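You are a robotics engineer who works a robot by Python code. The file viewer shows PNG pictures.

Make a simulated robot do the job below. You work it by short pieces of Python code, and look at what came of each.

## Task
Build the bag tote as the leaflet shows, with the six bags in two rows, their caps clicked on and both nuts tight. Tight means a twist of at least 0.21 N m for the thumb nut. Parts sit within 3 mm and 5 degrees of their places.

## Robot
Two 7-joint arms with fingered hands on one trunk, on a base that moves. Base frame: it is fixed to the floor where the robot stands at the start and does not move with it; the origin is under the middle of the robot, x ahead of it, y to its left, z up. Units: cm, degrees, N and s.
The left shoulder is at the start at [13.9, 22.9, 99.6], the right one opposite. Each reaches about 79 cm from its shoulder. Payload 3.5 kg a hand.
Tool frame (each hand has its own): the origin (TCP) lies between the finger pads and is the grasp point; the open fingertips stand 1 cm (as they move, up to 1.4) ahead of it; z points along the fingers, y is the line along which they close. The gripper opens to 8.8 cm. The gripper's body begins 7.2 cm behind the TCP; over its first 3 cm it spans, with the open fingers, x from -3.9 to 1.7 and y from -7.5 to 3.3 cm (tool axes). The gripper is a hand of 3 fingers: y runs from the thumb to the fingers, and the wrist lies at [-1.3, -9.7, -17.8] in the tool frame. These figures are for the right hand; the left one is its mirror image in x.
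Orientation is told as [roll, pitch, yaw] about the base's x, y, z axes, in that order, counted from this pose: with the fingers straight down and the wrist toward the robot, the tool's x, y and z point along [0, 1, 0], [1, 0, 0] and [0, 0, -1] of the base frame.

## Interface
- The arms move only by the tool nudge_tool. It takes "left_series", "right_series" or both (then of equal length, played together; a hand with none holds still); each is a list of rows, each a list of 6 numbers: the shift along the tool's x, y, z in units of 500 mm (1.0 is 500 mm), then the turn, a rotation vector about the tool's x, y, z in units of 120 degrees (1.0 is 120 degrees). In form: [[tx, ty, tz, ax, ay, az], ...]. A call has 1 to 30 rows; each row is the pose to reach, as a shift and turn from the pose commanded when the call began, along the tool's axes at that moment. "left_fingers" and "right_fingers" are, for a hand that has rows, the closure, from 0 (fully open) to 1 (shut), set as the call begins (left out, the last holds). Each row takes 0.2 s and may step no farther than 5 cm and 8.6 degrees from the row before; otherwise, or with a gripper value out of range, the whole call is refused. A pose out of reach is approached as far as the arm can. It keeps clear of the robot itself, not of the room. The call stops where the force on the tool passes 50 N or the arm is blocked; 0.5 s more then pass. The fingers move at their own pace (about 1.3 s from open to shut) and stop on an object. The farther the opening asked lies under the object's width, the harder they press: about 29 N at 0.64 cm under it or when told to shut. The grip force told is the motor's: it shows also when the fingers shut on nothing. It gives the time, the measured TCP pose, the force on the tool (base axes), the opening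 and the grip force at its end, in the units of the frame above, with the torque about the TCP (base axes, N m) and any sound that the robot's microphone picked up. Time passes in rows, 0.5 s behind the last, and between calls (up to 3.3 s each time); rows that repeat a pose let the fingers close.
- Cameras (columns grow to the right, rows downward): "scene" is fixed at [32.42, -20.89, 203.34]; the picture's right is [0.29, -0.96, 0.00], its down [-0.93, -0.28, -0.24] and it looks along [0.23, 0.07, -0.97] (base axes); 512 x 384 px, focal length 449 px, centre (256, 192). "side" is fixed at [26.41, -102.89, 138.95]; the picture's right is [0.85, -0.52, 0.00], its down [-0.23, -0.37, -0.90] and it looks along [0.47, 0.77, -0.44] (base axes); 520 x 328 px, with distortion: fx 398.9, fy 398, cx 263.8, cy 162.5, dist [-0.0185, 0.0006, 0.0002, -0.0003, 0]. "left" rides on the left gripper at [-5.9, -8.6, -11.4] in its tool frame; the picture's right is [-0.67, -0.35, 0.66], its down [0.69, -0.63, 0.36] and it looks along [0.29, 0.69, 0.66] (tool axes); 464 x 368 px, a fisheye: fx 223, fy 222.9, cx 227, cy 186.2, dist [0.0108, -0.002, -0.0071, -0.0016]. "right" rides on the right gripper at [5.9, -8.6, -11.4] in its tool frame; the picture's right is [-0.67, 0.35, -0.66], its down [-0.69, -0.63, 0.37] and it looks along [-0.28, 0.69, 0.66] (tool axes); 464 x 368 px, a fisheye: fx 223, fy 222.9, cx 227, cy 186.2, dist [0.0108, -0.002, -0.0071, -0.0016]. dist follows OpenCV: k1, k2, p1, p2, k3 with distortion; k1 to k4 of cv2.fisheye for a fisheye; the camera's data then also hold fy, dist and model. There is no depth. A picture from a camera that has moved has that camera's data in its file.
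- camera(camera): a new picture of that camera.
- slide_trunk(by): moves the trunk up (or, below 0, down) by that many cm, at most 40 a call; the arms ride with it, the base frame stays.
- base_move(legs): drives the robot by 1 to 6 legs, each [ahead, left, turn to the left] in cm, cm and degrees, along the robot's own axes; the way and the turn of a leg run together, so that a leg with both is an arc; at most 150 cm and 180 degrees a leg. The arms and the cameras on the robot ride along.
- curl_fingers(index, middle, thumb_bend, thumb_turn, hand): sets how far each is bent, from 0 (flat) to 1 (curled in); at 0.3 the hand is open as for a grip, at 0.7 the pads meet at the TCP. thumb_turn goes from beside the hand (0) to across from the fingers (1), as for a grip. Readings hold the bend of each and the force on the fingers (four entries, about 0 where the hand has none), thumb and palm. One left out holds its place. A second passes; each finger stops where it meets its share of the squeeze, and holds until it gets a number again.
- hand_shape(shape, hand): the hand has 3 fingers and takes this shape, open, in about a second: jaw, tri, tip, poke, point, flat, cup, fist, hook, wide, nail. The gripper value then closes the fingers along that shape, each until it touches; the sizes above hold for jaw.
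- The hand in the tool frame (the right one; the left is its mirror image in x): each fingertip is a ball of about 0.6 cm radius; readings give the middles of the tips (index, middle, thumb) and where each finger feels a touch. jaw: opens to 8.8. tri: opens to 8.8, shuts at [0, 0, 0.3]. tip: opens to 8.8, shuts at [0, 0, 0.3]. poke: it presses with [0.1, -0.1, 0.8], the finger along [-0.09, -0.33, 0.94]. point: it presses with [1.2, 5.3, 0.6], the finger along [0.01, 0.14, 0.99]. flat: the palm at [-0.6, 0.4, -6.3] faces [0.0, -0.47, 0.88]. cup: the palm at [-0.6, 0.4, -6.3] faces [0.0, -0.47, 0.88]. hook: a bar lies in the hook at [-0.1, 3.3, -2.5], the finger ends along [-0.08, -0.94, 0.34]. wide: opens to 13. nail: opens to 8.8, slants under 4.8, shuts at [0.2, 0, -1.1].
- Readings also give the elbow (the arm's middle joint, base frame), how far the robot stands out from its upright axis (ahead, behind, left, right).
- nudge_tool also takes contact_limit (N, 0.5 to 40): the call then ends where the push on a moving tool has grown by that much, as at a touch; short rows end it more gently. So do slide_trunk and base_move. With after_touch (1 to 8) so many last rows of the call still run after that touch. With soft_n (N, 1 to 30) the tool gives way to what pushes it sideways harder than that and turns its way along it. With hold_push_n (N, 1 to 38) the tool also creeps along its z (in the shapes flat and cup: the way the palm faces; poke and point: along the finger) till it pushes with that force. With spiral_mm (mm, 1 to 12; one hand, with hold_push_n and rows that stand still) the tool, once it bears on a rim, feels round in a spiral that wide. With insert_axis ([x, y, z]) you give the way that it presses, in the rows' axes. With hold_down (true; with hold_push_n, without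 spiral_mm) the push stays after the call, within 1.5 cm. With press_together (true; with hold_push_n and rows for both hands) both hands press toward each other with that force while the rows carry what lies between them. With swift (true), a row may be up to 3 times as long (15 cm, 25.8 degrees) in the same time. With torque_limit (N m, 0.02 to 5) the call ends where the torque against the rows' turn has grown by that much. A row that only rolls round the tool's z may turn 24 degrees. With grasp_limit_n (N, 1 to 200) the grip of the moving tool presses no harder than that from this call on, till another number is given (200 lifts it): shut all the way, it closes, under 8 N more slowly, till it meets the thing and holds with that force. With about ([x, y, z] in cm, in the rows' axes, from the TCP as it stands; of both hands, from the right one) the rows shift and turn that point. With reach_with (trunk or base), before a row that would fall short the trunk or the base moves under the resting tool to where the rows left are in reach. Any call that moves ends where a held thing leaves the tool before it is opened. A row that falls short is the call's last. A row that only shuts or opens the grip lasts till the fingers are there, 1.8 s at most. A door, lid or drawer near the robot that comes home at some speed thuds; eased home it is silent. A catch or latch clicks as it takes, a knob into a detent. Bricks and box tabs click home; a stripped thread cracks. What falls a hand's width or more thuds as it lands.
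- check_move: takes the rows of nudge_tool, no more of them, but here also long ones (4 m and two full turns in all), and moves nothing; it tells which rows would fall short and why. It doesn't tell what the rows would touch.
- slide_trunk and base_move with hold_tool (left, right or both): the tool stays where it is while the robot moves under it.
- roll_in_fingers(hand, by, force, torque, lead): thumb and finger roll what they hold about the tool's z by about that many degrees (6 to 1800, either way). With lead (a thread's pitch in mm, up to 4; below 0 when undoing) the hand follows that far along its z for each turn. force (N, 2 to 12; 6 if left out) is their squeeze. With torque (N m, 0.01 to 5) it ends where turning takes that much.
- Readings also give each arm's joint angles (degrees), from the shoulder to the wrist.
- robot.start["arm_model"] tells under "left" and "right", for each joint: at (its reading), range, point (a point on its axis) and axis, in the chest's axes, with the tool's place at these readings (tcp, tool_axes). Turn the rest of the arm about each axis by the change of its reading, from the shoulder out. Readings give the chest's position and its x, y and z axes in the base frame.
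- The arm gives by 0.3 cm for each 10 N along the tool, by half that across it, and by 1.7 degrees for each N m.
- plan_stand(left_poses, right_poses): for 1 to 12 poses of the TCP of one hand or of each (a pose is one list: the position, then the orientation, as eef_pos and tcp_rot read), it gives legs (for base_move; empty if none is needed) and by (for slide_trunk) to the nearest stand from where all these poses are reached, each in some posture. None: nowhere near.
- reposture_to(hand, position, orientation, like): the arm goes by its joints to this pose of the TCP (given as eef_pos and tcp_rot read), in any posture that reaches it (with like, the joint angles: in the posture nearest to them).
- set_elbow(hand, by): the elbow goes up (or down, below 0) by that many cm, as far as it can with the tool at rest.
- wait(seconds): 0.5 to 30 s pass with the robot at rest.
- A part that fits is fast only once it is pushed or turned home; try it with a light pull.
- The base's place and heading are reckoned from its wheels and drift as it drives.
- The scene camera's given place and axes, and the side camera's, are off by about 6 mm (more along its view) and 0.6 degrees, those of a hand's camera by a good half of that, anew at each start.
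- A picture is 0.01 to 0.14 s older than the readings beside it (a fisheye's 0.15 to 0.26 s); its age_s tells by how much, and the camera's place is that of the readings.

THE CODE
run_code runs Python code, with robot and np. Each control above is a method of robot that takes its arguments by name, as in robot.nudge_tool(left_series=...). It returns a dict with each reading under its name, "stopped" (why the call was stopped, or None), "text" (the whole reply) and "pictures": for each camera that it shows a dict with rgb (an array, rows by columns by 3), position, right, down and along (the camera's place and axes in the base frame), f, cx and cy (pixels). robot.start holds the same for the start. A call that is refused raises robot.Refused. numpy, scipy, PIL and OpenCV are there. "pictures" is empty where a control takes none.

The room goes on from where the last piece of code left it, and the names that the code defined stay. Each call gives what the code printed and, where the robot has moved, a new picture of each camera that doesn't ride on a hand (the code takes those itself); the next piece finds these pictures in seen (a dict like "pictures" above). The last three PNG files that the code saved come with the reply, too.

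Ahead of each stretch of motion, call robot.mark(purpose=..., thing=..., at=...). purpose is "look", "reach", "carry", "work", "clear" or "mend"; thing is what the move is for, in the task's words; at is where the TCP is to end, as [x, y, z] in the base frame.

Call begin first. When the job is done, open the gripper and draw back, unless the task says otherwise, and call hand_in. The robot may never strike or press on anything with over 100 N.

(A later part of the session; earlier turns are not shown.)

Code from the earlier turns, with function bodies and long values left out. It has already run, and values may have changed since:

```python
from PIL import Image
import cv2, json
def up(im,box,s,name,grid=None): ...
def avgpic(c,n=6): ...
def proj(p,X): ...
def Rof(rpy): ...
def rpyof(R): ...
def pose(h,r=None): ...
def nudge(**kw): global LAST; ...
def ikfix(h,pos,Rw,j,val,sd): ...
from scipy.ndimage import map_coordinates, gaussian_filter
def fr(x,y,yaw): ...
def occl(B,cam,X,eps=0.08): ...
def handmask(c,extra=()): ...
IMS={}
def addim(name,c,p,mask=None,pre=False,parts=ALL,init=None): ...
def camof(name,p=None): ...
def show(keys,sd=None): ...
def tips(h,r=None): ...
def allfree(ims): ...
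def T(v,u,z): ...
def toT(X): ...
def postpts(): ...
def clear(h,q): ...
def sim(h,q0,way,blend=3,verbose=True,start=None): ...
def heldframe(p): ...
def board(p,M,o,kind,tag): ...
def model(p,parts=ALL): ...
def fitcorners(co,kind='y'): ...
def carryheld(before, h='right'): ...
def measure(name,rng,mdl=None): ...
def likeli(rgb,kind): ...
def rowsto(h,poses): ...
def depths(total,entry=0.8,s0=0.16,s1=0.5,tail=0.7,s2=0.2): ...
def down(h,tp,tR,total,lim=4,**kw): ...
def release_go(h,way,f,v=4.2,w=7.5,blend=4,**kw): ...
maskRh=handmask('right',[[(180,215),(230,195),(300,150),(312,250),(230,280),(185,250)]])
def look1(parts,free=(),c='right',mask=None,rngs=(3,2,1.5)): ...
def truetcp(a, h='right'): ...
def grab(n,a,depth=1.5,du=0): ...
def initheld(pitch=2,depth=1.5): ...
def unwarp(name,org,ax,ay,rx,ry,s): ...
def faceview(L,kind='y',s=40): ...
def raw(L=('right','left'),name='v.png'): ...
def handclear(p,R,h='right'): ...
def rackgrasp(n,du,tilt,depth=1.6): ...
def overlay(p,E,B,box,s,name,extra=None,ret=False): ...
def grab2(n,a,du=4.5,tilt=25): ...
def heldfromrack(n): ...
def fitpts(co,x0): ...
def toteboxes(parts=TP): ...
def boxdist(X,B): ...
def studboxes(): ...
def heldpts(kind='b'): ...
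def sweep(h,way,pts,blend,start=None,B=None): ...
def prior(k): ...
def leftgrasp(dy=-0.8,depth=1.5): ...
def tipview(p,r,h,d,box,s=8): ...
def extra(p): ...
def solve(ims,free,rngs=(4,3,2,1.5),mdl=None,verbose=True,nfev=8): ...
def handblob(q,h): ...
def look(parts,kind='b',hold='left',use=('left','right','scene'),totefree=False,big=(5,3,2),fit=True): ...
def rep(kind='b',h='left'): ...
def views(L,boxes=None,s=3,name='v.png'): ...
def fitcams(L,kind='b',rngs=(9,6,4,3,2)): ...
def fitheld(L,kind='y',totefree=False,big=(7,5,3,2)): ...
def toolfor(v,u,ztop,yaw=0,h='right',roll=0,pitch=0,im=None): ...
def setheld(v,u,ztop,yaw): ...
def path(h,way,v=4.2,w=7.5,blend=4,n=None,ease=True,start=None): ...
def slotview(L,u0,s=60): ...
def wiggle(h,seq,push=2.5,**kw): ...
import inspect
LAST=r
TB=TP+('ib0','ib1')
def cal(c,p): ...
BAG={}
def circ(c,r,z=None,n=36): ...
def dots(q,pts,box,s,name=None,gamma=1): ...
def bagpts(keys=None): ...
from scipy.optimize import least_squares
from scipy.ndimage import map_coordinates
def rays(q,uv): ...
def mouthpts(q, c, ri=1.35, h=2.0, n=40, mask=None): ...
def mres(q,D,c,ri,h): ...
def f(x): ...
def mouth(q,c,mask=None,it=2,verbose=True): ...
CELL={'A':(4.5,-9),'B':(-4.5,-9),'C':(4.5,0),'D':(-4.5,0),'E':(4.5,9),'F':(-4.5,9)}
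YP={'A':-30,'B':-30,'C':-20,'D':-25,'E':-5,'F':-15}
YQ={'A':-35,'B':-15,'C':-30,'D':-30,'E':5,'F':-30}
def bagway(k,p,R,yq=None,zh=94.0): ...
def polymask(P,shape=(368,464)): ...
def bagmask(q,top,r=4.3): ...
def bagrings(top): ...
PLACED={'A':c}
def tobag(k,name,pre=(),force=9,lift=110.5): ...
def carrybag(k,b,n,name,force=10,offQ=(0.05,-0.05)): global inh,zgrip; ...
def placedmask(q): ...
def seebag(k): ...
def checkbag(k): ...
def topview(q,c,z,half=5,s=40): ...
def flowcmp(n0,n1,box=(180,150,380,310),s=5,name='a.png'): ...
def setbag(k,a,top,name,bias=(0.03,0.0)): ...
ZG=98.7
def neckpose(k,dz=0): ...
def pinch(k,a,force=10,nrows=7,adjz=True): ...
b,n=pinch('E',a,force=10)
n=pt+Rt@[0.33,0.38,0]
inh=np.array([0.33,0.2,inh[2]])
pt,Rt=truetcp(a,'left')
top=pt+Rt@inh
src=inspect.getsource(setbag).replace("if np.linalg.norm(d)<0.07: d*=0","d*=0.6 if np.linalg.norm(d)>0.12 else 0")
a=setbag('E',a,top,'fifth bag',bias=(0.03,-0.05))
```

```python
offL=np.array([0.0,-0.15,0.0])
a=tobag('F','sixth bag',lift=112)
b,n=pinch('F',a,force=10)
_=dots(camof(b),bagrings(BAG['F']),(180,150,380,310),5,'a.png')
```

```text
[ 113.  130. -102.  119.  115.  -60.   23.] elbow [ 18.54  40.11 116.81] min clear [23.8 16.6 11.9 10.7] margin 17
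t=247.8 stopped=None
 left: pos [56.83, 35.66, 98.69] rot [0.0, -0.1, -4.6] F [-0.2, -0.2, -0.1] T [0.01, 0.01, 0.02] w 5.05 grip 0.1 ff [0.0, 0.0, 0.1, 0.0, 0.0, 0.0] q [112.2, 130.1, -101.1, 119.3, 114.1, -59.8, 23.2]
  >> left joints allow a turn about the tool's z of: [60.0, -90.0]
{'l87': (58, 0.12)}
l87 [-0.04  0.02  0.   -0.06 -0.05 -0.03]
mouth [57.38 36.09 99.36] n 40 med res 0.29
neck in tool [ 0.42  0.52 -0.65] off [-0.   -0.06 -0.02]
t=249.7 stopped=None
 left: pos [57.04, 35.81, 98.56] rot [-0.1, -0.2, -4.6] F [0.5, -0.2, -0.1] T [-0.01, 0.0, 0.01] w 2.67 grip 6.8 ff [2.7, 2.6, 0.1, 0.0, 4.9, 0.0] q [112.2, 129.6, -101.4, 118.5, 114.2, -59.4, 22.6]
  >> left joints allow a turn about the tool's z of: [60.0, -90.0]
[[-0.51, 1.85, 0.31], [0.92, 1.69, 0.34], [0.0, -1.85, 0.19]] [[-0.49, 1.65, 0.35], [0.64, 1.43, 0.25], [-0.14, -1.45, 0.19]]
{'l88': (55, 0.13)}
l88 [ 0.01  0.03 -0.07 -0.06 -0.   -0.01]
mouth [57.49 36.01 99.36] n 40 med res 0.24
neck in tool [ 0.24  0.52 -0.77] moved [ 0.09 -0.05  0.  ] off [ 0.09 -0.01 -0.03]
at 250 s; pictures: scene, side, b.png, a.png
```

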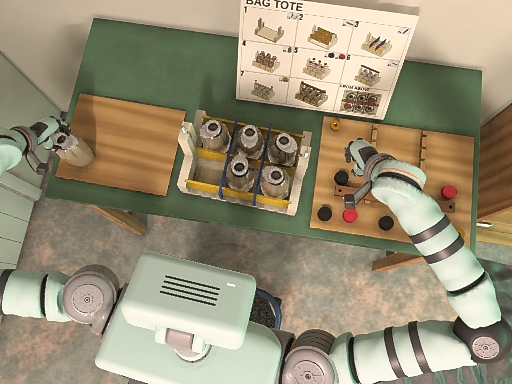

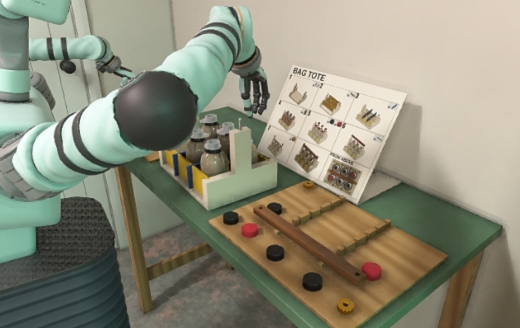

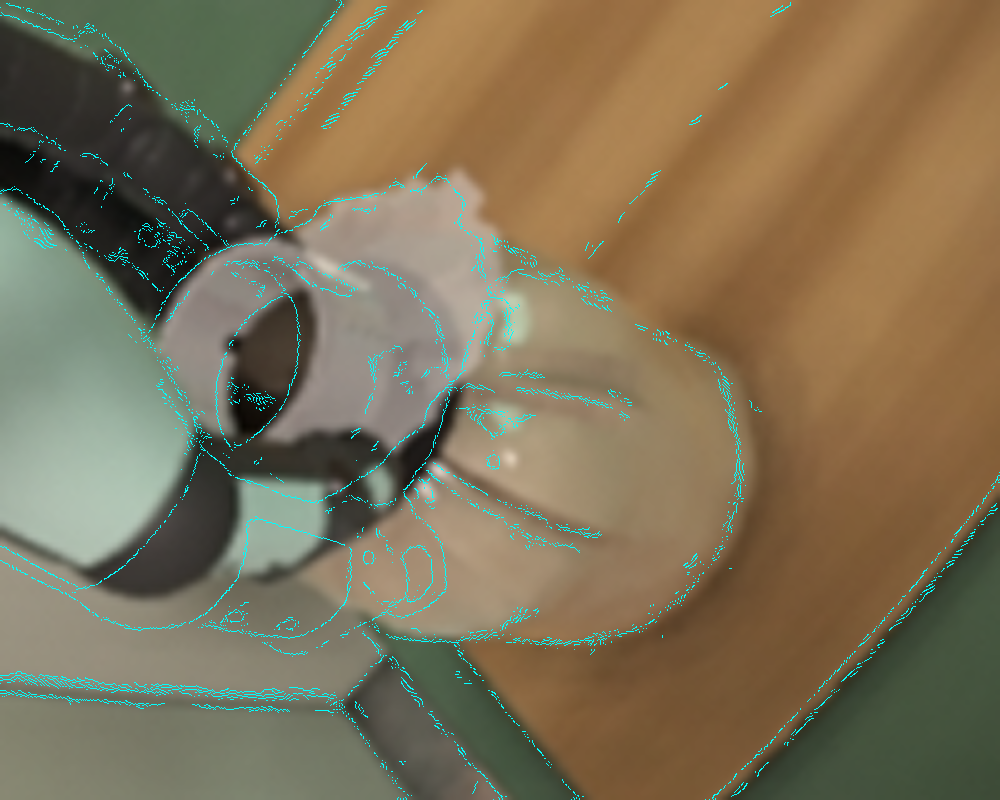

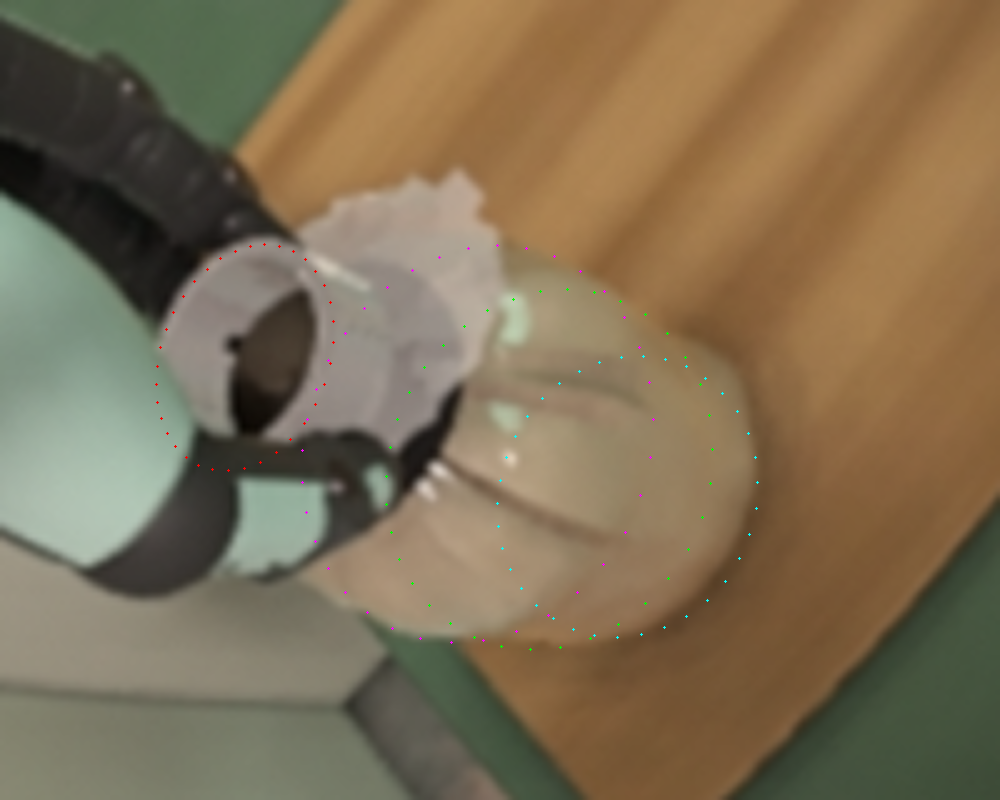

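```python
pt,Rt=truetcp(b,'left'); n=pt+Rt@[0.24,0.3,0]; n[2]=99.36
a,top=carrybag('F',b,n,'sixth bag',force=10,offQ=(0.12,-0.1))
flowcmp(b,a,s=6,name='b.png')
print(handclear(T(-4.5,9,99.2),pose('left')[1],'left'))
```

```text
held clearance [25.6 25.6 25.6 25.6 25.3 24.4 23.1 21.6 20.1 18.7 17.2 15.7 14.3 12.8 11.4 10.   8.6  7.2  5.8  4.5  3.2  2.2  2.   1.9  1.7  1.6  1.4  1.   0.8  1. ] {'knuckle': 6.1, 'palm': 8.6, 'flange': 12.3, 'wrist': 16.9, 'cam': 17.5}
t=254.2 stopped=None
 left: pos [61.79, 0.4, 106.79] rot [-0.2, 0.1, -30.1] F [-0.6, -0.7, -2.7] T [-0.03, -0.03, 0.0] w 1.97 grip 10.1 ff [3.5, 5.1, 0.0, 0.0, 7.8, 0.1] q [117.6, 79.2, -76.6, 125.7, 113.0, -76.5, 70.1]
  >> left joints allow a turn about the tool's z of: [80.0, -110.0]
[[-0.6, 1.75, 0.24], [0.91, 1.58, 0.36], [0.0, -1.66, 0.12]] [[-0.39, 1.33, 0.32], [0.67, 1.24, 0.36], [-0.1, -1.17, 0.27]]
{'l89': (319, 0.21)}
l89 [-0.08  0.24 -0.17  0.   -0.02  0.03]
off [ 0.11 -0.27 -0.08] neck by old grip [ -4.4    9.33 107.64] by mouth [ -4.61   8.66 107.64]
{'r90': (268, 0.19)}
r90 [-0.16  0.09 -0.07 -0.01  0.1   0.01]
{'knuckle': 2.8, 'palm': 3.1, 'flange': 6.9, 'wrist': 11.0, 'cam': 12.6}
at 254 s; pictures: scene, side, a.png, b.png
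```

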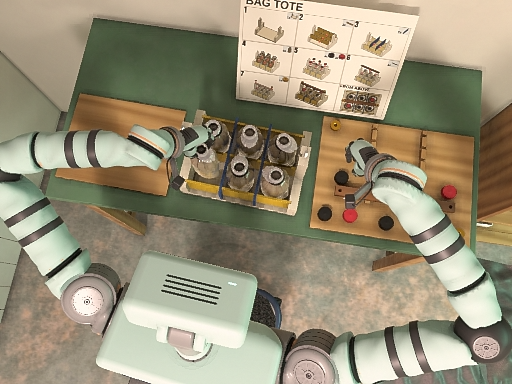

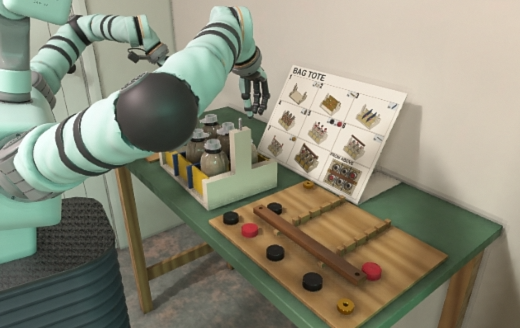

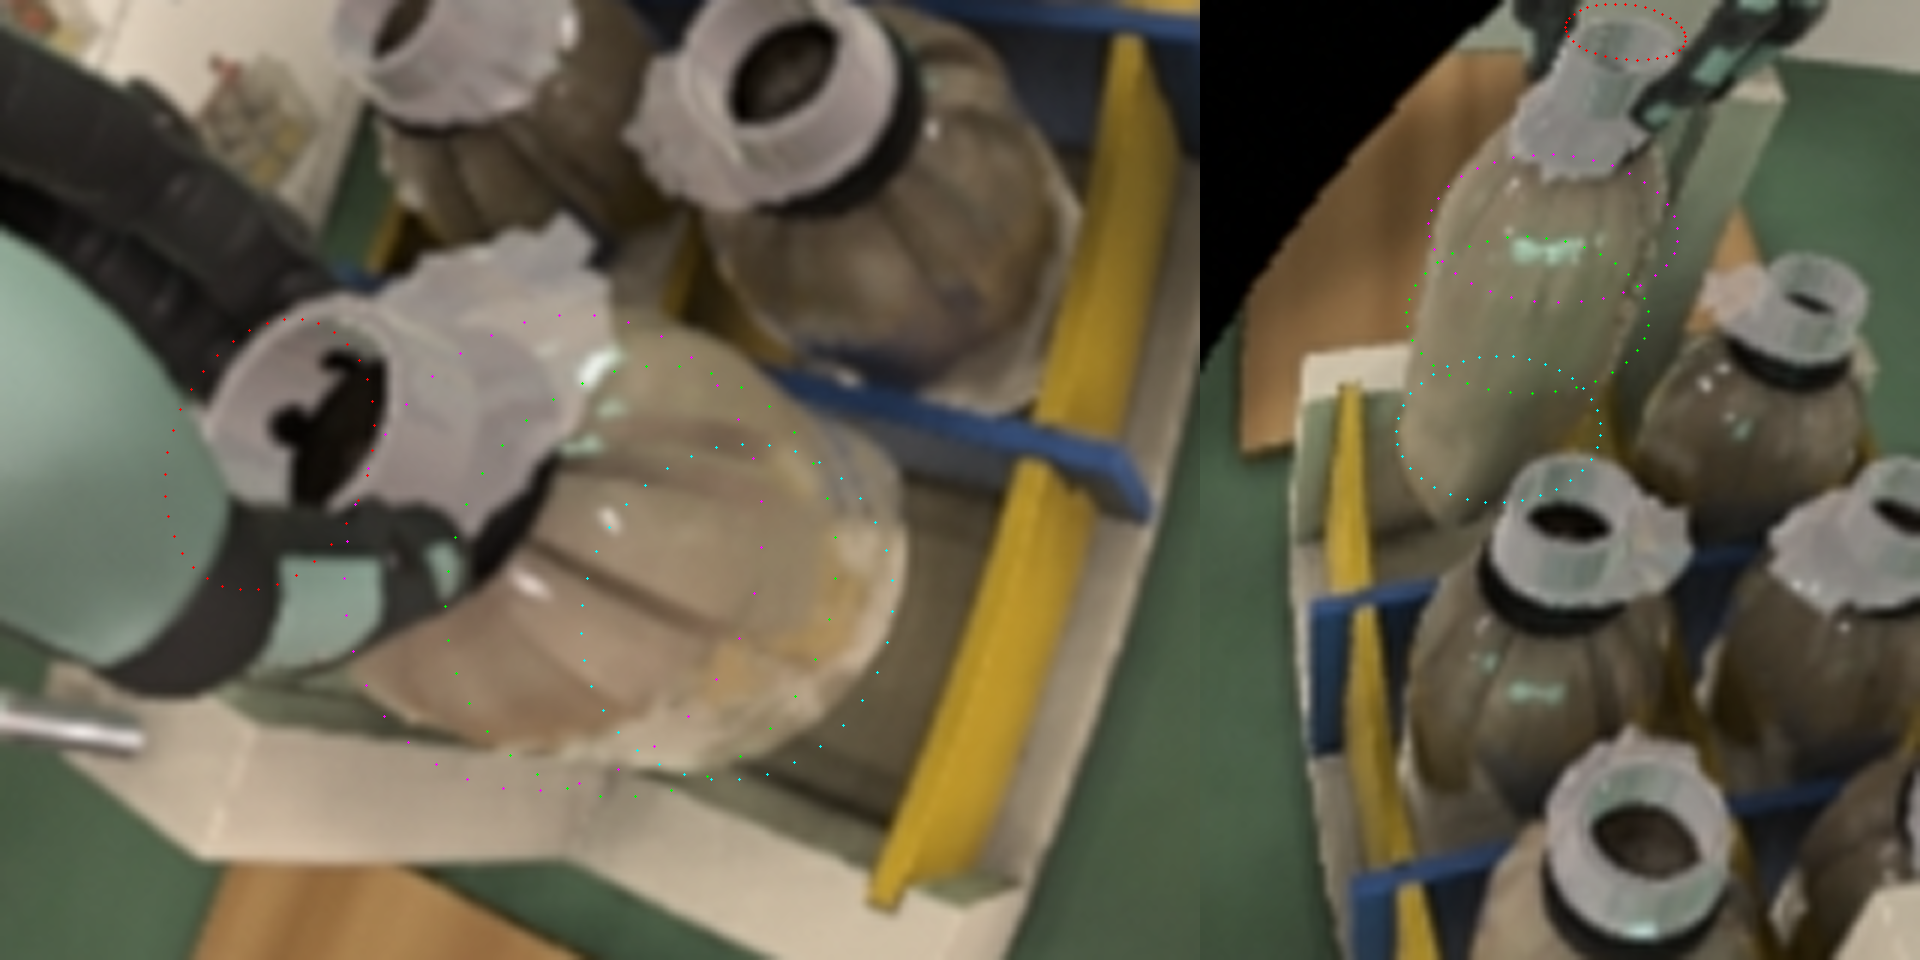

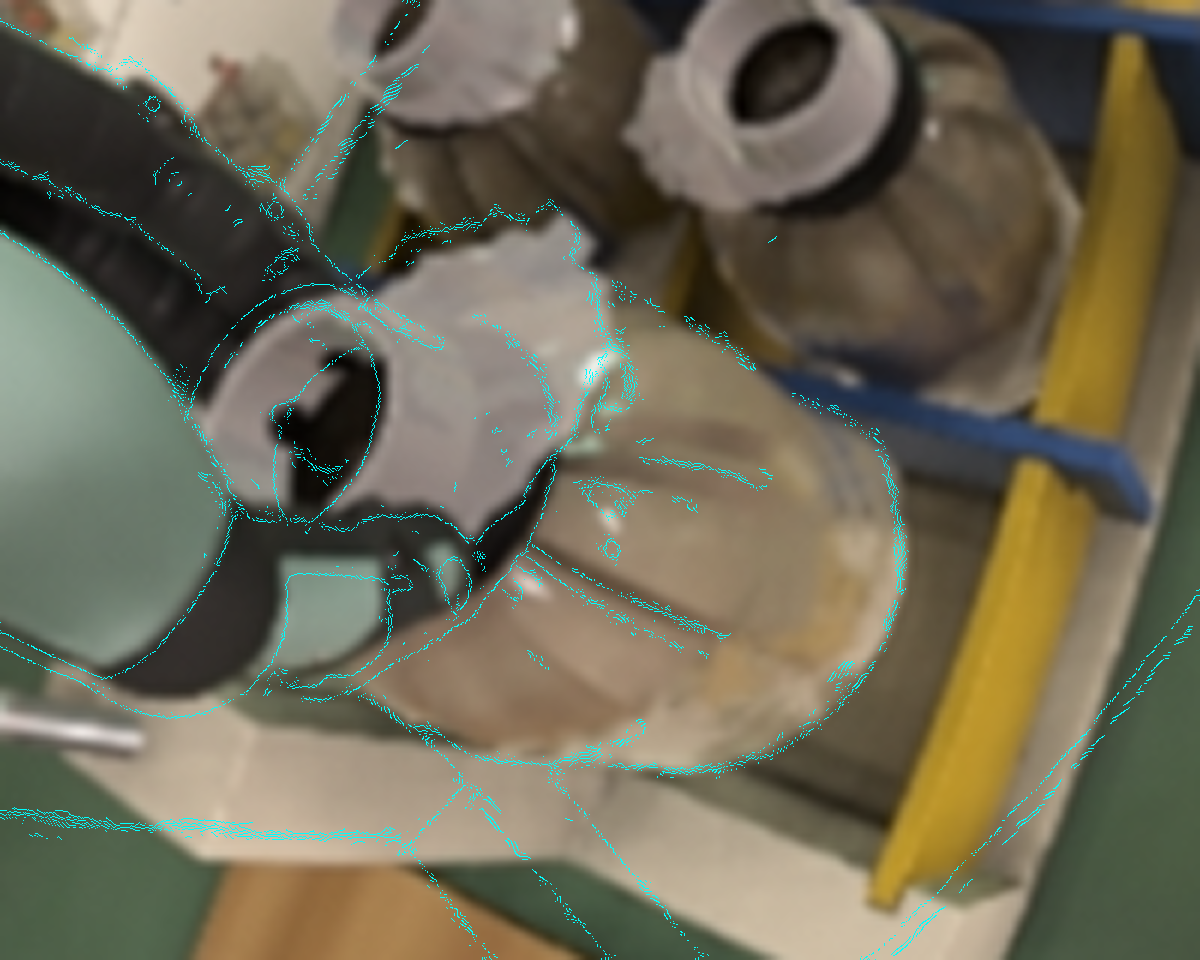

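```python
inh=np.array([0.2,0.42,inh[2]]); pt,Rt=truetcp(a,'left'); top=pt+Rt@inh; print(toT(top))
a=setbag('F',a,top,'sixth bag',bias=(0.04,0.03))
```

```text
[ -4.33   9.23 107.64]
t=256.0 stopped=None
 left: pos [61.63, 0.16, 99.77] rot [-0.2, 0.1, -30.1] F [0.6, 0.7, -2.4] T [0.0, 0.02, 0.03] w 1.97 grip 9.2 ff [3.5, 4.9, 0.0, 0.0, 7.7, 0.1] q [108.6, 77.7, -79.2, 131.2, 97.4, -70.5, 75.2]
  >> left joints allow a turn about the tool's z of: [100.0, -120.0]
{'l91': (291, 0.23)}
l91 [ 0.    0.17 -0.22 -0.07  0.05  0.07]
low [ -4.61   8.92 100.61] drop 0.7738699091151773
t=257.6 stopped=stopped in row 6 (left hand): the force on the tool changed by as much as was asked; the commanded pose now lies on the row's line, as far along as the tool got
 left: pos [61.79, 0.19, 99.47] rot [-0.2, 0.1, -30.1] F [0.8, -0.4, -2.0] T [0.0, -0.01, 0.01] w 1.98 grip 10.1 ff [3.7, 5.0, 0.1, 0.1, 7.9, 0.1] q [107.8, 77.7, -79.3, 131.3, 96.4, -70.1, 75.3]
  >> left joints allow a turn about the tool's z of: [100.0, -120.0] | stopped in row 6 (left hand): the force on the tool changed by as much as was asked; the commanded pose now lies on the row's line, as far along as the tool got
went 0.29999999999999716 [[-0.5, 1.59, 0.31], [0.87, 1.47, 0.27], [0.0, -1.66, 0.12]]
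{'l92': (289, 0.24)}
l92 [ 0.03  0.25 -0.19  0.01 -0.07  0.03]
down [ -4.43   9.   100.27]
t=259.5 stopped=None
 left: pos [61.74, 0.32, 101.51] rot [-0.2, 0.1, -30.1] F [-0.5, -0.5, 0.6] T [0.0, 0.0, 0.0] w 4.94 grip 0.0 ff [0.0, 0.0, 0.1, 0.0, 0.0, 0.0] q [110.5, 78.3, -78.1, 130.1, 101.5, -71.9, 73.8]
  >> left joints allow a turn about the tool's z of: [90.0, -110.0]
{'l93': (301, 0.24)}
l93 [ 0.09  0.19 -0.14 -0.03 -0.    0.02]
F stands at [-4.67  8.98 99.84] off [ 0.2  -0.15  0.04]
at 259 s; pictures: scene, side, a.png
```

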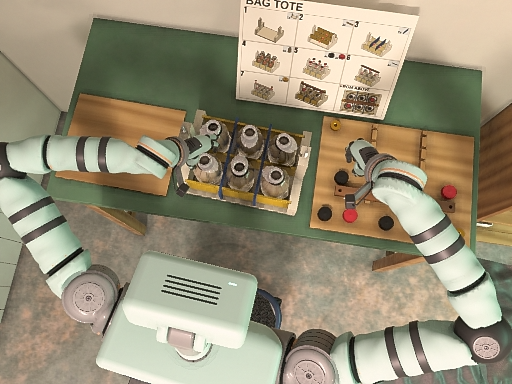

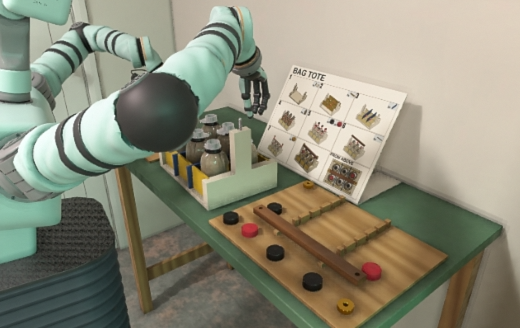

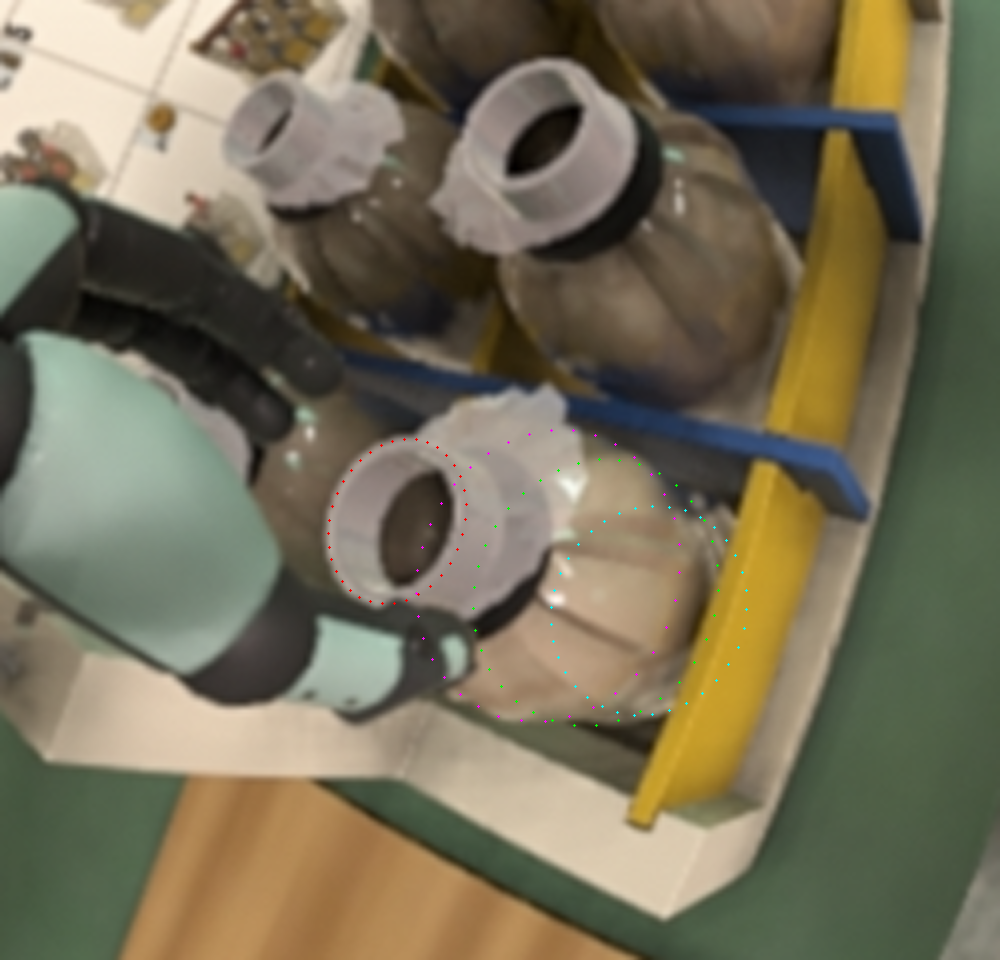

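```python
sc=cal('scene',avgpic('scene',6)); sd_=cal('side',avgpic('side',6))
for k in 'ABCDEF': 
    c=mouth(sc,PLACED[k],verbose=False); print(k,toT(c),toT(PLACED[k]))
q0=cal('right',avgpic('right',1)); aR=look1(TB+('leaf','tray','handle'),c='right',mask=maskRh|placedmask(q0)|handblob(q0,'left')); qR=camof(aR)
up(qR['rgb'],(50,180,260,368),7,'a.png',10); up(sd_['rgb'],(210,165,400,328),7,'b.png',10); up(IMS['r44']['p']['rgb'],(140,20,260,110),10,'c.png',10)
```

```text
A [ 4.42 -8.84 99.84] [ 4.42 -8.83 99.84]
B [-4.66 -8.76 99.84] [-4.65 -8.74 99.84]
C [ 4.77 -0.21 99.84] [ 4.75 -0.2  99.84]
D [-4.51  0.35 99.84] [-4.53  0.34 99.84]
E [ 4.21  8.97 99.84] [ 4.22  8.97 99.84]
F [-4.62  8.94 99.84] [-4.67  8.98 99.84]
{'r94': (290, 0.19)}
r94 [-0.14  0.09 -0.07 -0.01  0.07  0.01]
at 259 s; pictures: a.png, b.png, c.png
```

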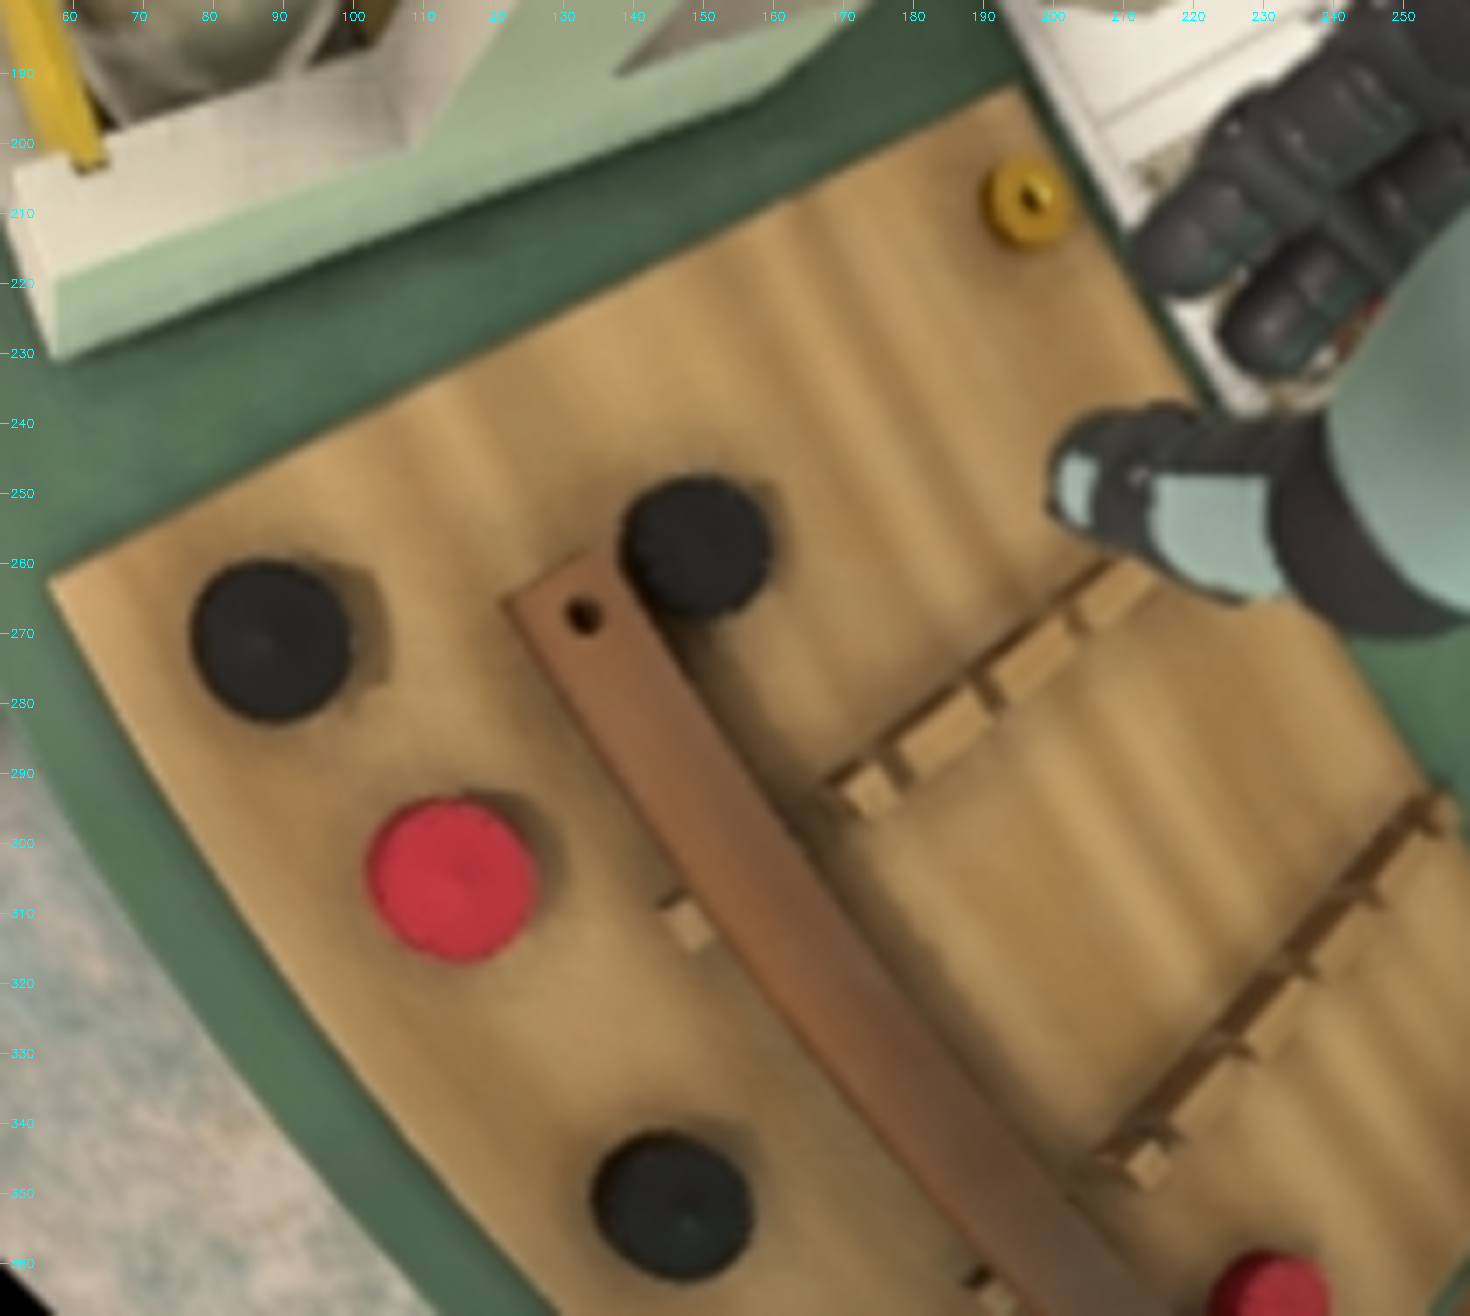

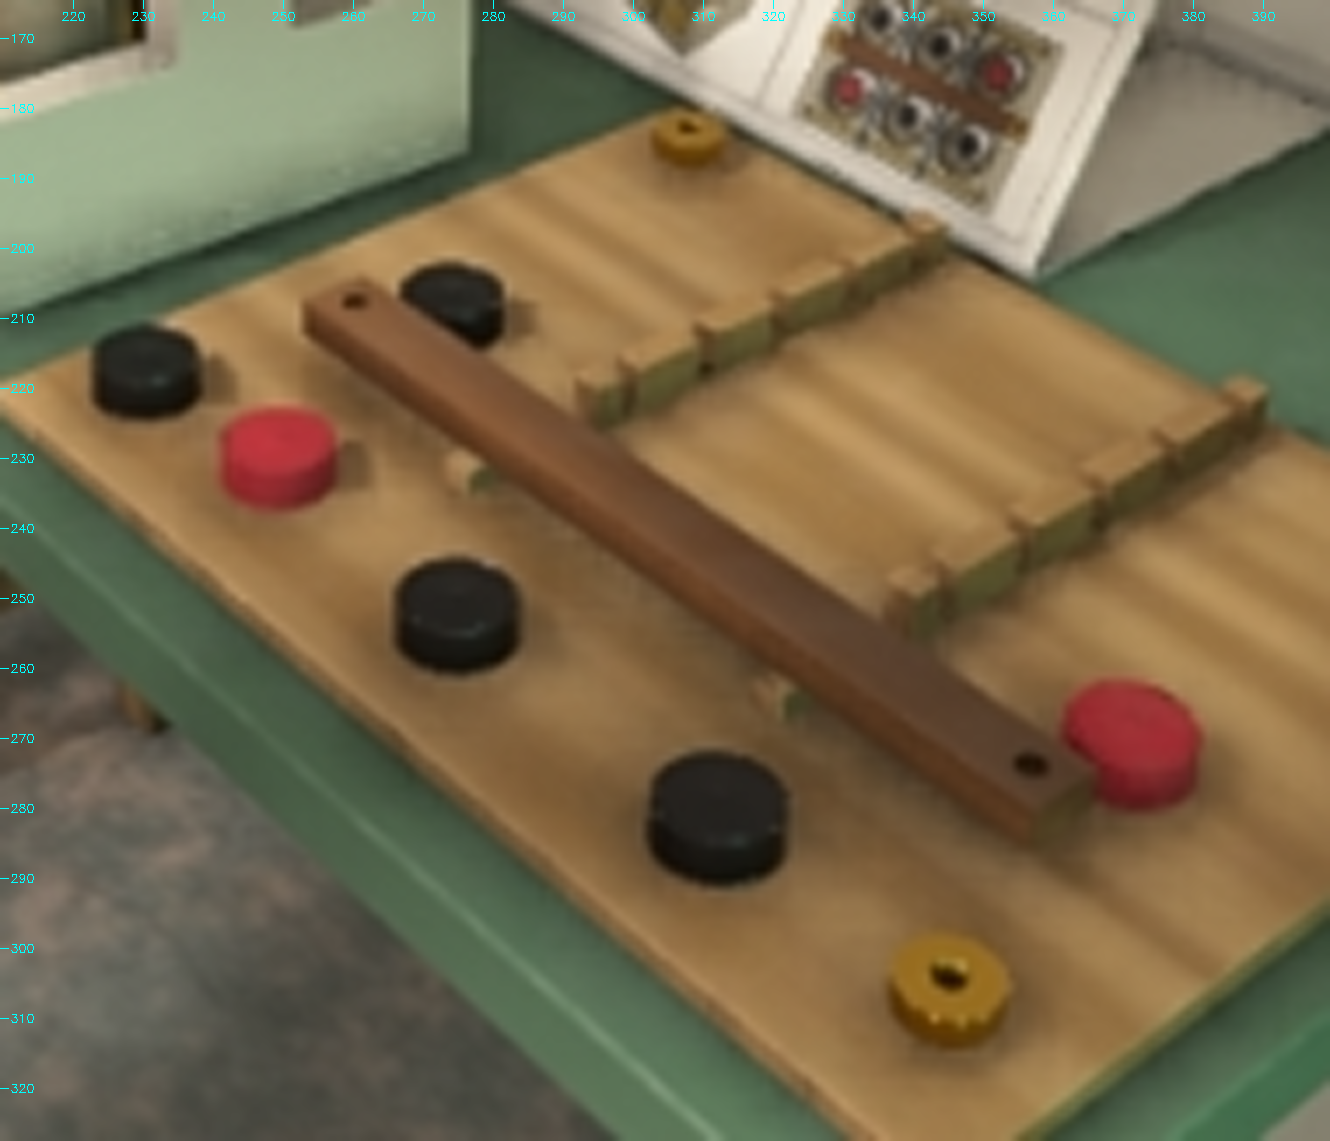

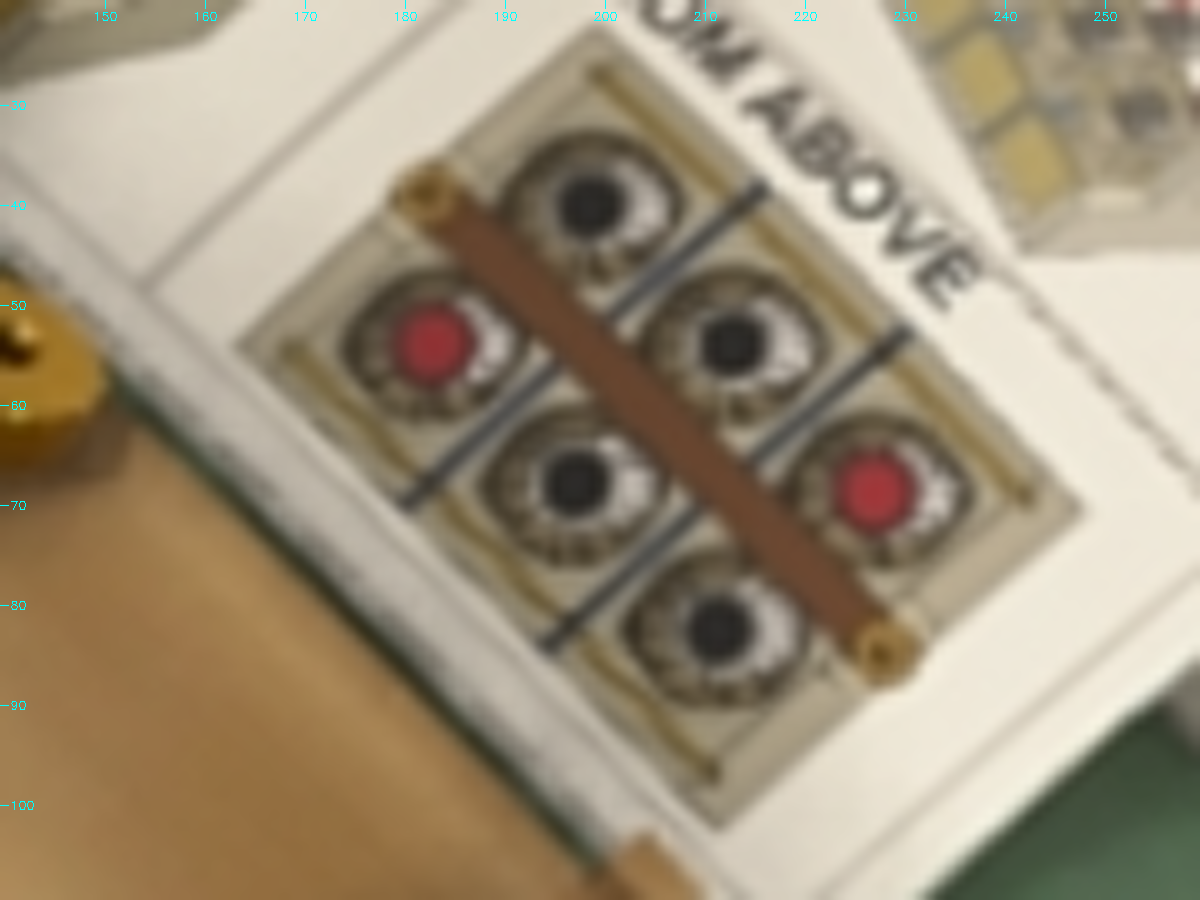

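```python
def cylpts(c,r,h,Rm=None,n=48,ch=0.0):
    t=np.linspace(0,2*np.pi,n,endpoint=False); u=np.c_[np.cos(t),np.sin(t),0*t]
    P=np.vstack([u*(r-ch),u*r-[0,0,ch],u*r-[0,0,h]])
    return np.array(c)+(P if Rm is None else P@Rm.T)
from scipy.spatial import ConvexHull
def hullof(q,P):
    uv=proj(q,P); H=ConvexHull(uv); return uv[H.vertices],H.equations
def edgepts(q,P,rng=2.5,mask=None,n=48,thr=6):
    V,eq=hullof(q,P); V=np.vstack([V,V[:1]]); s=np.r_[0,np.cumsum(np.linalg.norm(np.diff(V,axis=0),axis=1))]
    t=np.linspace(0,s[-1],n,endpoint=False); X=np.c_[np.interp(t,s,V[:,0]),np.interp(t,s,V[:,1])]
    N=np.roll(X,-1,0)-np.roll(X,1,0); N=np.c_[N[:,1],-N[:,0]]; N/=np.linalg.norm(N,axis=1)[:,None]; N*=np.sign(((X-X.mean(0))*N).sum(1))[:,None]
    f=np.stack([gaussian_filter(q['rgb'][...,k].astype(float),0.5) for k in range(3)],-1); d=np.arange(-rng,rng+.01,0.1); out=[]
    for x,nn in zip(X,N):
        Q=x+d[:,None]*nn
        if Q.min()<2 or Q[:,0].max()>f.shape[1]-3 or Q[:,1].max()>f.shape[0]-3: continue
        if mask is not None and mask[np.round(Q[:,1]).astype(int),np.round(Q[:,0]).astype(int)].any(): continue
        v=np.stack([map_coordinates(f[...,k],[Q[:,1],Q[:,0]],order=3,prefilter=False) for k in range(3)],-1)
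        g=np.linalg.norm(np.gradient(v,axis=0),axis=1)*10; i=g.argmax()
        if g[i]>thr and 0<i<len(d)-1: out.append(Q[i])
    return np.array(out).reshape(-1,2)
def hres(q,P,pts):
    if len(pts)==0: return np.zeros(0)
    V,eq=hullof(q,P); return (pts@eq[:,:2].T+eq[:,2]).max(1)
def fitcyl(views_,c,r,h,free='xy',rngs=(4,2.5,1.5),ch=0.1,verbose=True,masks=None):
    x=dict(x=c[0],y=c[1],z=c[2],r=r,h=h); masks=masks or [None]*len(views_)
    mk=lambda x:cylpts([x['x'],x['y'],x['z']],x['r'],x['h'],ch=ch)
    def upd(v):
        y={**x,**dict(zip(free,v))}
        if 'h' in free and 'z' not in free: y['z']=x['z']+y['h']-x['h']
        return y
    for rg in rngs:
        pts=[edgepts(q,mk(x),rg,m) for q,m in zip(views_,masks)]
        s=least_squares(lambda v:np.concatenate([hres(q,mk(upd(v)),p) for q,p in zip(views_,pts)]),[x[k] for k in free],loss='cauchy',f_scale=0.3,diff_step=1e-5); x=upd(s.x)
    if verbose: print({k:round(float(v),2) for k,v in x.items()},[len(p) for p in pts],round(float(np.median(np.abs(s.fun))),2))
    return x
CAP={'k1':(60.3,-32.05),'r1':(61.7,-38.6),'k2':(62.4,-48.1),'k3':(63.8,-58.8),'k4':(71.2,-33.95),'r2':(75.5,-62.5)}
S137=cal('scene',seen['scene']); q43=camof('r43'); q44=camof('r44')
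VW={'k1':[qR,sd_,sc],'r1':[qR,sd_],'k2':[qR,sd_,q43,q44],'k3':[sd_,camof('l58')],'k4':[qR,q43,q44,sc],'r2':[q43,q44,sd_]}
for k in CAP:
    print(k,end=' '); x=fitcyl(VW[k],[*CAP[k],87.0],1.85,1.38,free='xyrh')
```

```text
k1 {'x': 59.9, 'y': -32.07, 'z': 87.12, 'r': 1.84, 'h': 1.5} [48, 48, 48] 0.11
r1 {'x': 61.29, 'y': -38.58, 'z': 87.14, 'r': 1.85, 'h': 1.52} [48, 47] 0.11
k2 {'x': 61.91, 'y': -48.11, 'z': 87.1, 'r': 1.87, 'h': 1.48} [48, 48, 48, 31] 0.23
k3 {'x': 63.29, 'y': -58.83, 'z': 87.12, 'r': 1.83, 'h': 1.5} [48, 48] 0.13
k4 {'x': 70.8, 'y': -34.01, 'z': 87.21, 'r': 1.83, 'h': 1.59} [46, 43, 42, 45] 0.17
r2 {'x': 74.68, 'y': -62.58, 'z': 87.2, 'r': 1.85, 'h': 1.58} [48, 47, 41] 0.18
at 259 s; pictures: none, as the robot has not moved
```

```python
CR,CH=1.85,1.5
for k in CAP:
    x=fitcyl(VW[k],[*CAP[k],87.12],CR,CH,free='xy',verbose=False,rngs=(5,3,2,1.5)); CAP[k]=np.array([x['x'],x['y'],87.12])
print(CAP)
PLAN=[('k1','D'),('r1','F'),('k4','E'),('k2','C'),('k3','B'),('r2','A')]
CY={'k1':45,'r1':55,'k4':88,'k2':40,'k3':35,'r2':-60}; CQ={'A':-10,'B':35,'C':30,'D':35,'E':35,'F':12}
ZC=86.85
def cappose(k):
    Rg=Rof([0,0,CY[k]]); return np.r_[CAP[k][:2],ZC]-Rg@[-0.15,0.1,0],Rg
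def capway(p,R,tp,tR,top=110.0):
    return [(np.r_[p[:2],top],R),(np.r_[tp[:2],top],tR),(tp,tR)]
q=np.array(LAST['right_joint angles']); st=pose('right')
for k,b_ in PLAN:
    g,Rg=cappose(k); print('--',k,b_)
    q=sim('right',q,capway(*st,g,Rg),start=st,blend=6); print(handclear(g,Rg))
    tp=T(*CELL[b_],99.8); tR=Rof([0,0,CQ[b_]])
    q=sim('right',q,capway(g,Rg,tp,tR),start=(g,Rg),blend=6); st=(tp,tR); print(handclear(tp,tR))
```

```text
{'k1': array([ 59.91, -32.07,  87.12]), 'r1': array([ 61.3 , -38.58,  87.12]), 'k2': array([ 61.92, -48.1 ,  87.12]), 'k3': array([ 63.29, -58.84,  87.12]), 'k4': array([ 70.82, -33.99,  87.12]), 'r2': array([ 74.7 , -62.61,  87.12])}
-- k1 D
[ 96.  89. -98. 132.  77. -38.  41.] elbow [ 38.71 -61.56 116.48] min clear [38.7 20.  16.7 16.7] margin 11
{'knuckle': 5.6, 'palm': 10.0, 'flange': 13.0, 'wrist': 15.1, 'cam': 16.6}
[129.  47. -96. 115.  95. -60.  85.] elbow [ 50.22 -42.19 126.17] min clear [25.2 18.7 15.2 14.3] margin 11
{'knuckle': 9.9, 'palm': 9.5, 'flange': 10.3, 'wrist': 13.6, 'cam': 16.9}
-- r1 F
[ 93.  96. -98. 122. 115. -34. -13.] elbow [ 35.31 -62.98 116.78] min clear [26.5 20.  16.6 15.6] margin 19
{'knuckle': 10.9, 'palm': 15.3, 'flange': 18.2, 'wrist': 20.3, 'cam': 20.9}
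[ 141.   24. -102.   98.  106.  -70.  115.] elbow [ 48.58 -28.93 129.16] min clear [26.2 19.8 14.6 13.8] margin 19
{'knuckle': 2.2, 'palm': 5.9, 'flange': 10.1, 'wrist': 14.6, 'cam': 11.4}
-- k4 E
[ 79.  68. -69.  85. 144. -74. -44.] elbow [ 46.06 -57.15 108.85] min clear [27.4 20.1 16.  15.1] margin 2
{'knuckle': 6.0, 'palm': 10.4, 'flange': 13.4, 'wrist': 15.5, 'cam': 16.2}
[128.  26. -98.  80. 107. -56.  66.] elbow [ 52.28 -31.42 123.67] min clear [19.3 16.5 12.  11.3] margin 2
{'knuckle': 3.3, 'palm': 5.2, 'flange': 7.8, 'wrist': 11.5, 'cam': 6.6}
-- k2 C
[ 101.  105. -111.  116.  122.  -32.  -19.] elbow [ 30.62 -63.98 117.93] min clear [20.5 17.9 13.2 12.4] margin 22
{'knuckle': 20.6, 'palm': 24.2, 'flange': 26.6, 'wrist': 28.3, 'cam': 26.5}
[126.  41. -99.  94. 102. -57.  72.] elbow [ 51.79 -39.33 124.45] min clear [21.7 14.7 12.8 12. ] margin 22
{'knuckle': 11.0, 'palm': 8.9, 'flange': 7.8, 'wrist': 9.9, 'cam': 12.0}
-- k3 B
[ 100.  107. -115.   98.  149.  -39.  -45.] elbow [ 29.77 -64.17 117.77] min clear [22.8 16.3 13.9 13. ] margin 15
{'knuckle': 31.4, 'palm': 34.5, 'flange': 36.4, 'wrist': 37.8, 'cam': 34.9}
[124.  65. -95. 123.  96. -59.  74.] elbow [ 47.08 -50.75 124.47] min clear [30.3 16.9 12.  11.3] margin 15
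{'knuckle': 2.9, 'palm': 3.7, 'flange': 7.4, 'wrist': 11.6, 'cam': 13.0}
-- r2 A
[ 108.   79. -121.   83.   90.  -67.  116.] elbow [ 43.11 -58.28 118.1 ] min clear [31.4 18.3 13.2 12.4] margin 22
{'knuckle': 39.2, 'palm': 33.6, 'flange': 29.1, 'wrist': 26.2, 'cam': 26.5}
[ 130.   46. -104.  101.  103.  -81.  118.] elbow [ 50.33 -41.36 126.35] min clear [24.3 14.3  9.4  8.5] margin 26
{'knuckle': 3.2, 'palm': 2.6, 'flange': 4.7, 'wrist': 9.0, 'cam': 11.8}
at 259 s; pictures: none, as the robot has not moved
```

```python
CY['k4']=80
pl,Rl=pose('left'); wl=[(np.r_[pl[:2],113],Rl),([66,19,113],[0,0,-30])]
g,Rg=cappose('k1'); wr=[(g+[0,0,10],Rg),(g+[0,0,2.0],Rg)]
robot.mark(purpose='reach',thing='black cap',at=list(g))
n=max(len(path('left',wl,blend=5)),len(path('right',wr)))
rl=path('left',wl,blend=5,n=n); rr=path('right',wr,n=n)
r=nudge(left_series=rl+[rl[-1]],right_series=rr+[rr[-1]],right_fingers=0.36)
print(r['right_fingertips'])
maskRo=handmask('right')|polymask([(463-x-9,y+6) for x,y in [(-20,155),(100,160),(160,138),(205,155),(245,190),(240,222),(228,235),(272,248),(274,275),(235,285),(200,282),(150,250),(112,300),(95,368),(-20,368)]])
def seeR(extra=None,parts=None):
    q0=cal('right',avgpic('right',1)); m=maskRo|placedmask(q0)|handblob(q0,'left')
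    if extra is not None: m=m|extra(q0)
    return look1(parts or TB+('leaf','tray','handle'),c='right',mask=m)
a=seeR(); q=camof(a); pt,Rt=truetcp(a); print('off',pose('right')[0]-pt,rpyof(Rt))
x=fitcyl([q],CAP['k1'],CR,CH,masks=[maskRh]); c=np.array([x['x'],x['y'],87.12]); print('cap in tool',Rt.T@(c-pt))
im=dots(q,[cylpts(c,CR,CH),pt+np.array(r['right_fingertips'])@Rt.T],(60,100,330,368),4); im[cv2.resize(maskRo[100:368,60:330].astype(np.uint8),None,fx=4,fy=4)>0,2]+=40; Image.fromarray(im).save('a.png')
```

```text
t=262.1 stopped=None
 left: pos [65.88, 19.08, 113.17] rot [0.0, -0.2, -30.0] F [0.6, 0.3, -0.1] T [-0.01, -0.01, 0.01] w 4.94 grip 0.2 ff [0.0, 0.0, 0.0, 0.1, 0.1, 0.0] q [111.2, 98.3, -71.6, 104.2, 135.3, -83.6, 29.2]
 right: pos [59.65, -32.11, 88.73] rot [-0.1, 0.1, 45.0] F [-0.3, -0.4, -0.3] T [0.0, -0.01, -0.03] w 5.45 grip 0.1 ff [0.0, 0.1, 0.1, 0.0, 0.0, 0.1] q [98.7, 90.3, -97.3, 132.7, 82.8, -39.3, 38.5]
  >> left joints allow a turn about the tool's z of: [40.0, -130.0] | right joints allow a turn about the tool's z of: [80.0, 0.0]
[[0.45, 3.34, 0.34], [-0.92, 3.4, 0.3], [-0.04, -3.54, 0.18]]
{'r95': (171, 0.21)}
r95 [-0.14  0.02 -0.17 -0.04  0.03  0.12]
off [ 0.22  0.04 -0.01] [-0.05  0.07 44.88]
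numpy/_core/fromnumeric.py:3860: RuntimeWarning: Mean of empty slice.
  return _methods._mean(a, axis=axis, dtype=dtype,
numpy/_core/_methods.py:144: RuntimeWarning: invalid value encountered in scalar divide
  ret = ret.dtype.type(ret / rcount)
{'x': 59.91, 'y': -32.07, 'z': 87.12, 'r': 1.85, 'h': 1.5} [0] nan
cap in tool [-0.27  0.39  1.62]
at 262 s; pictures: scene, side, a.png
```

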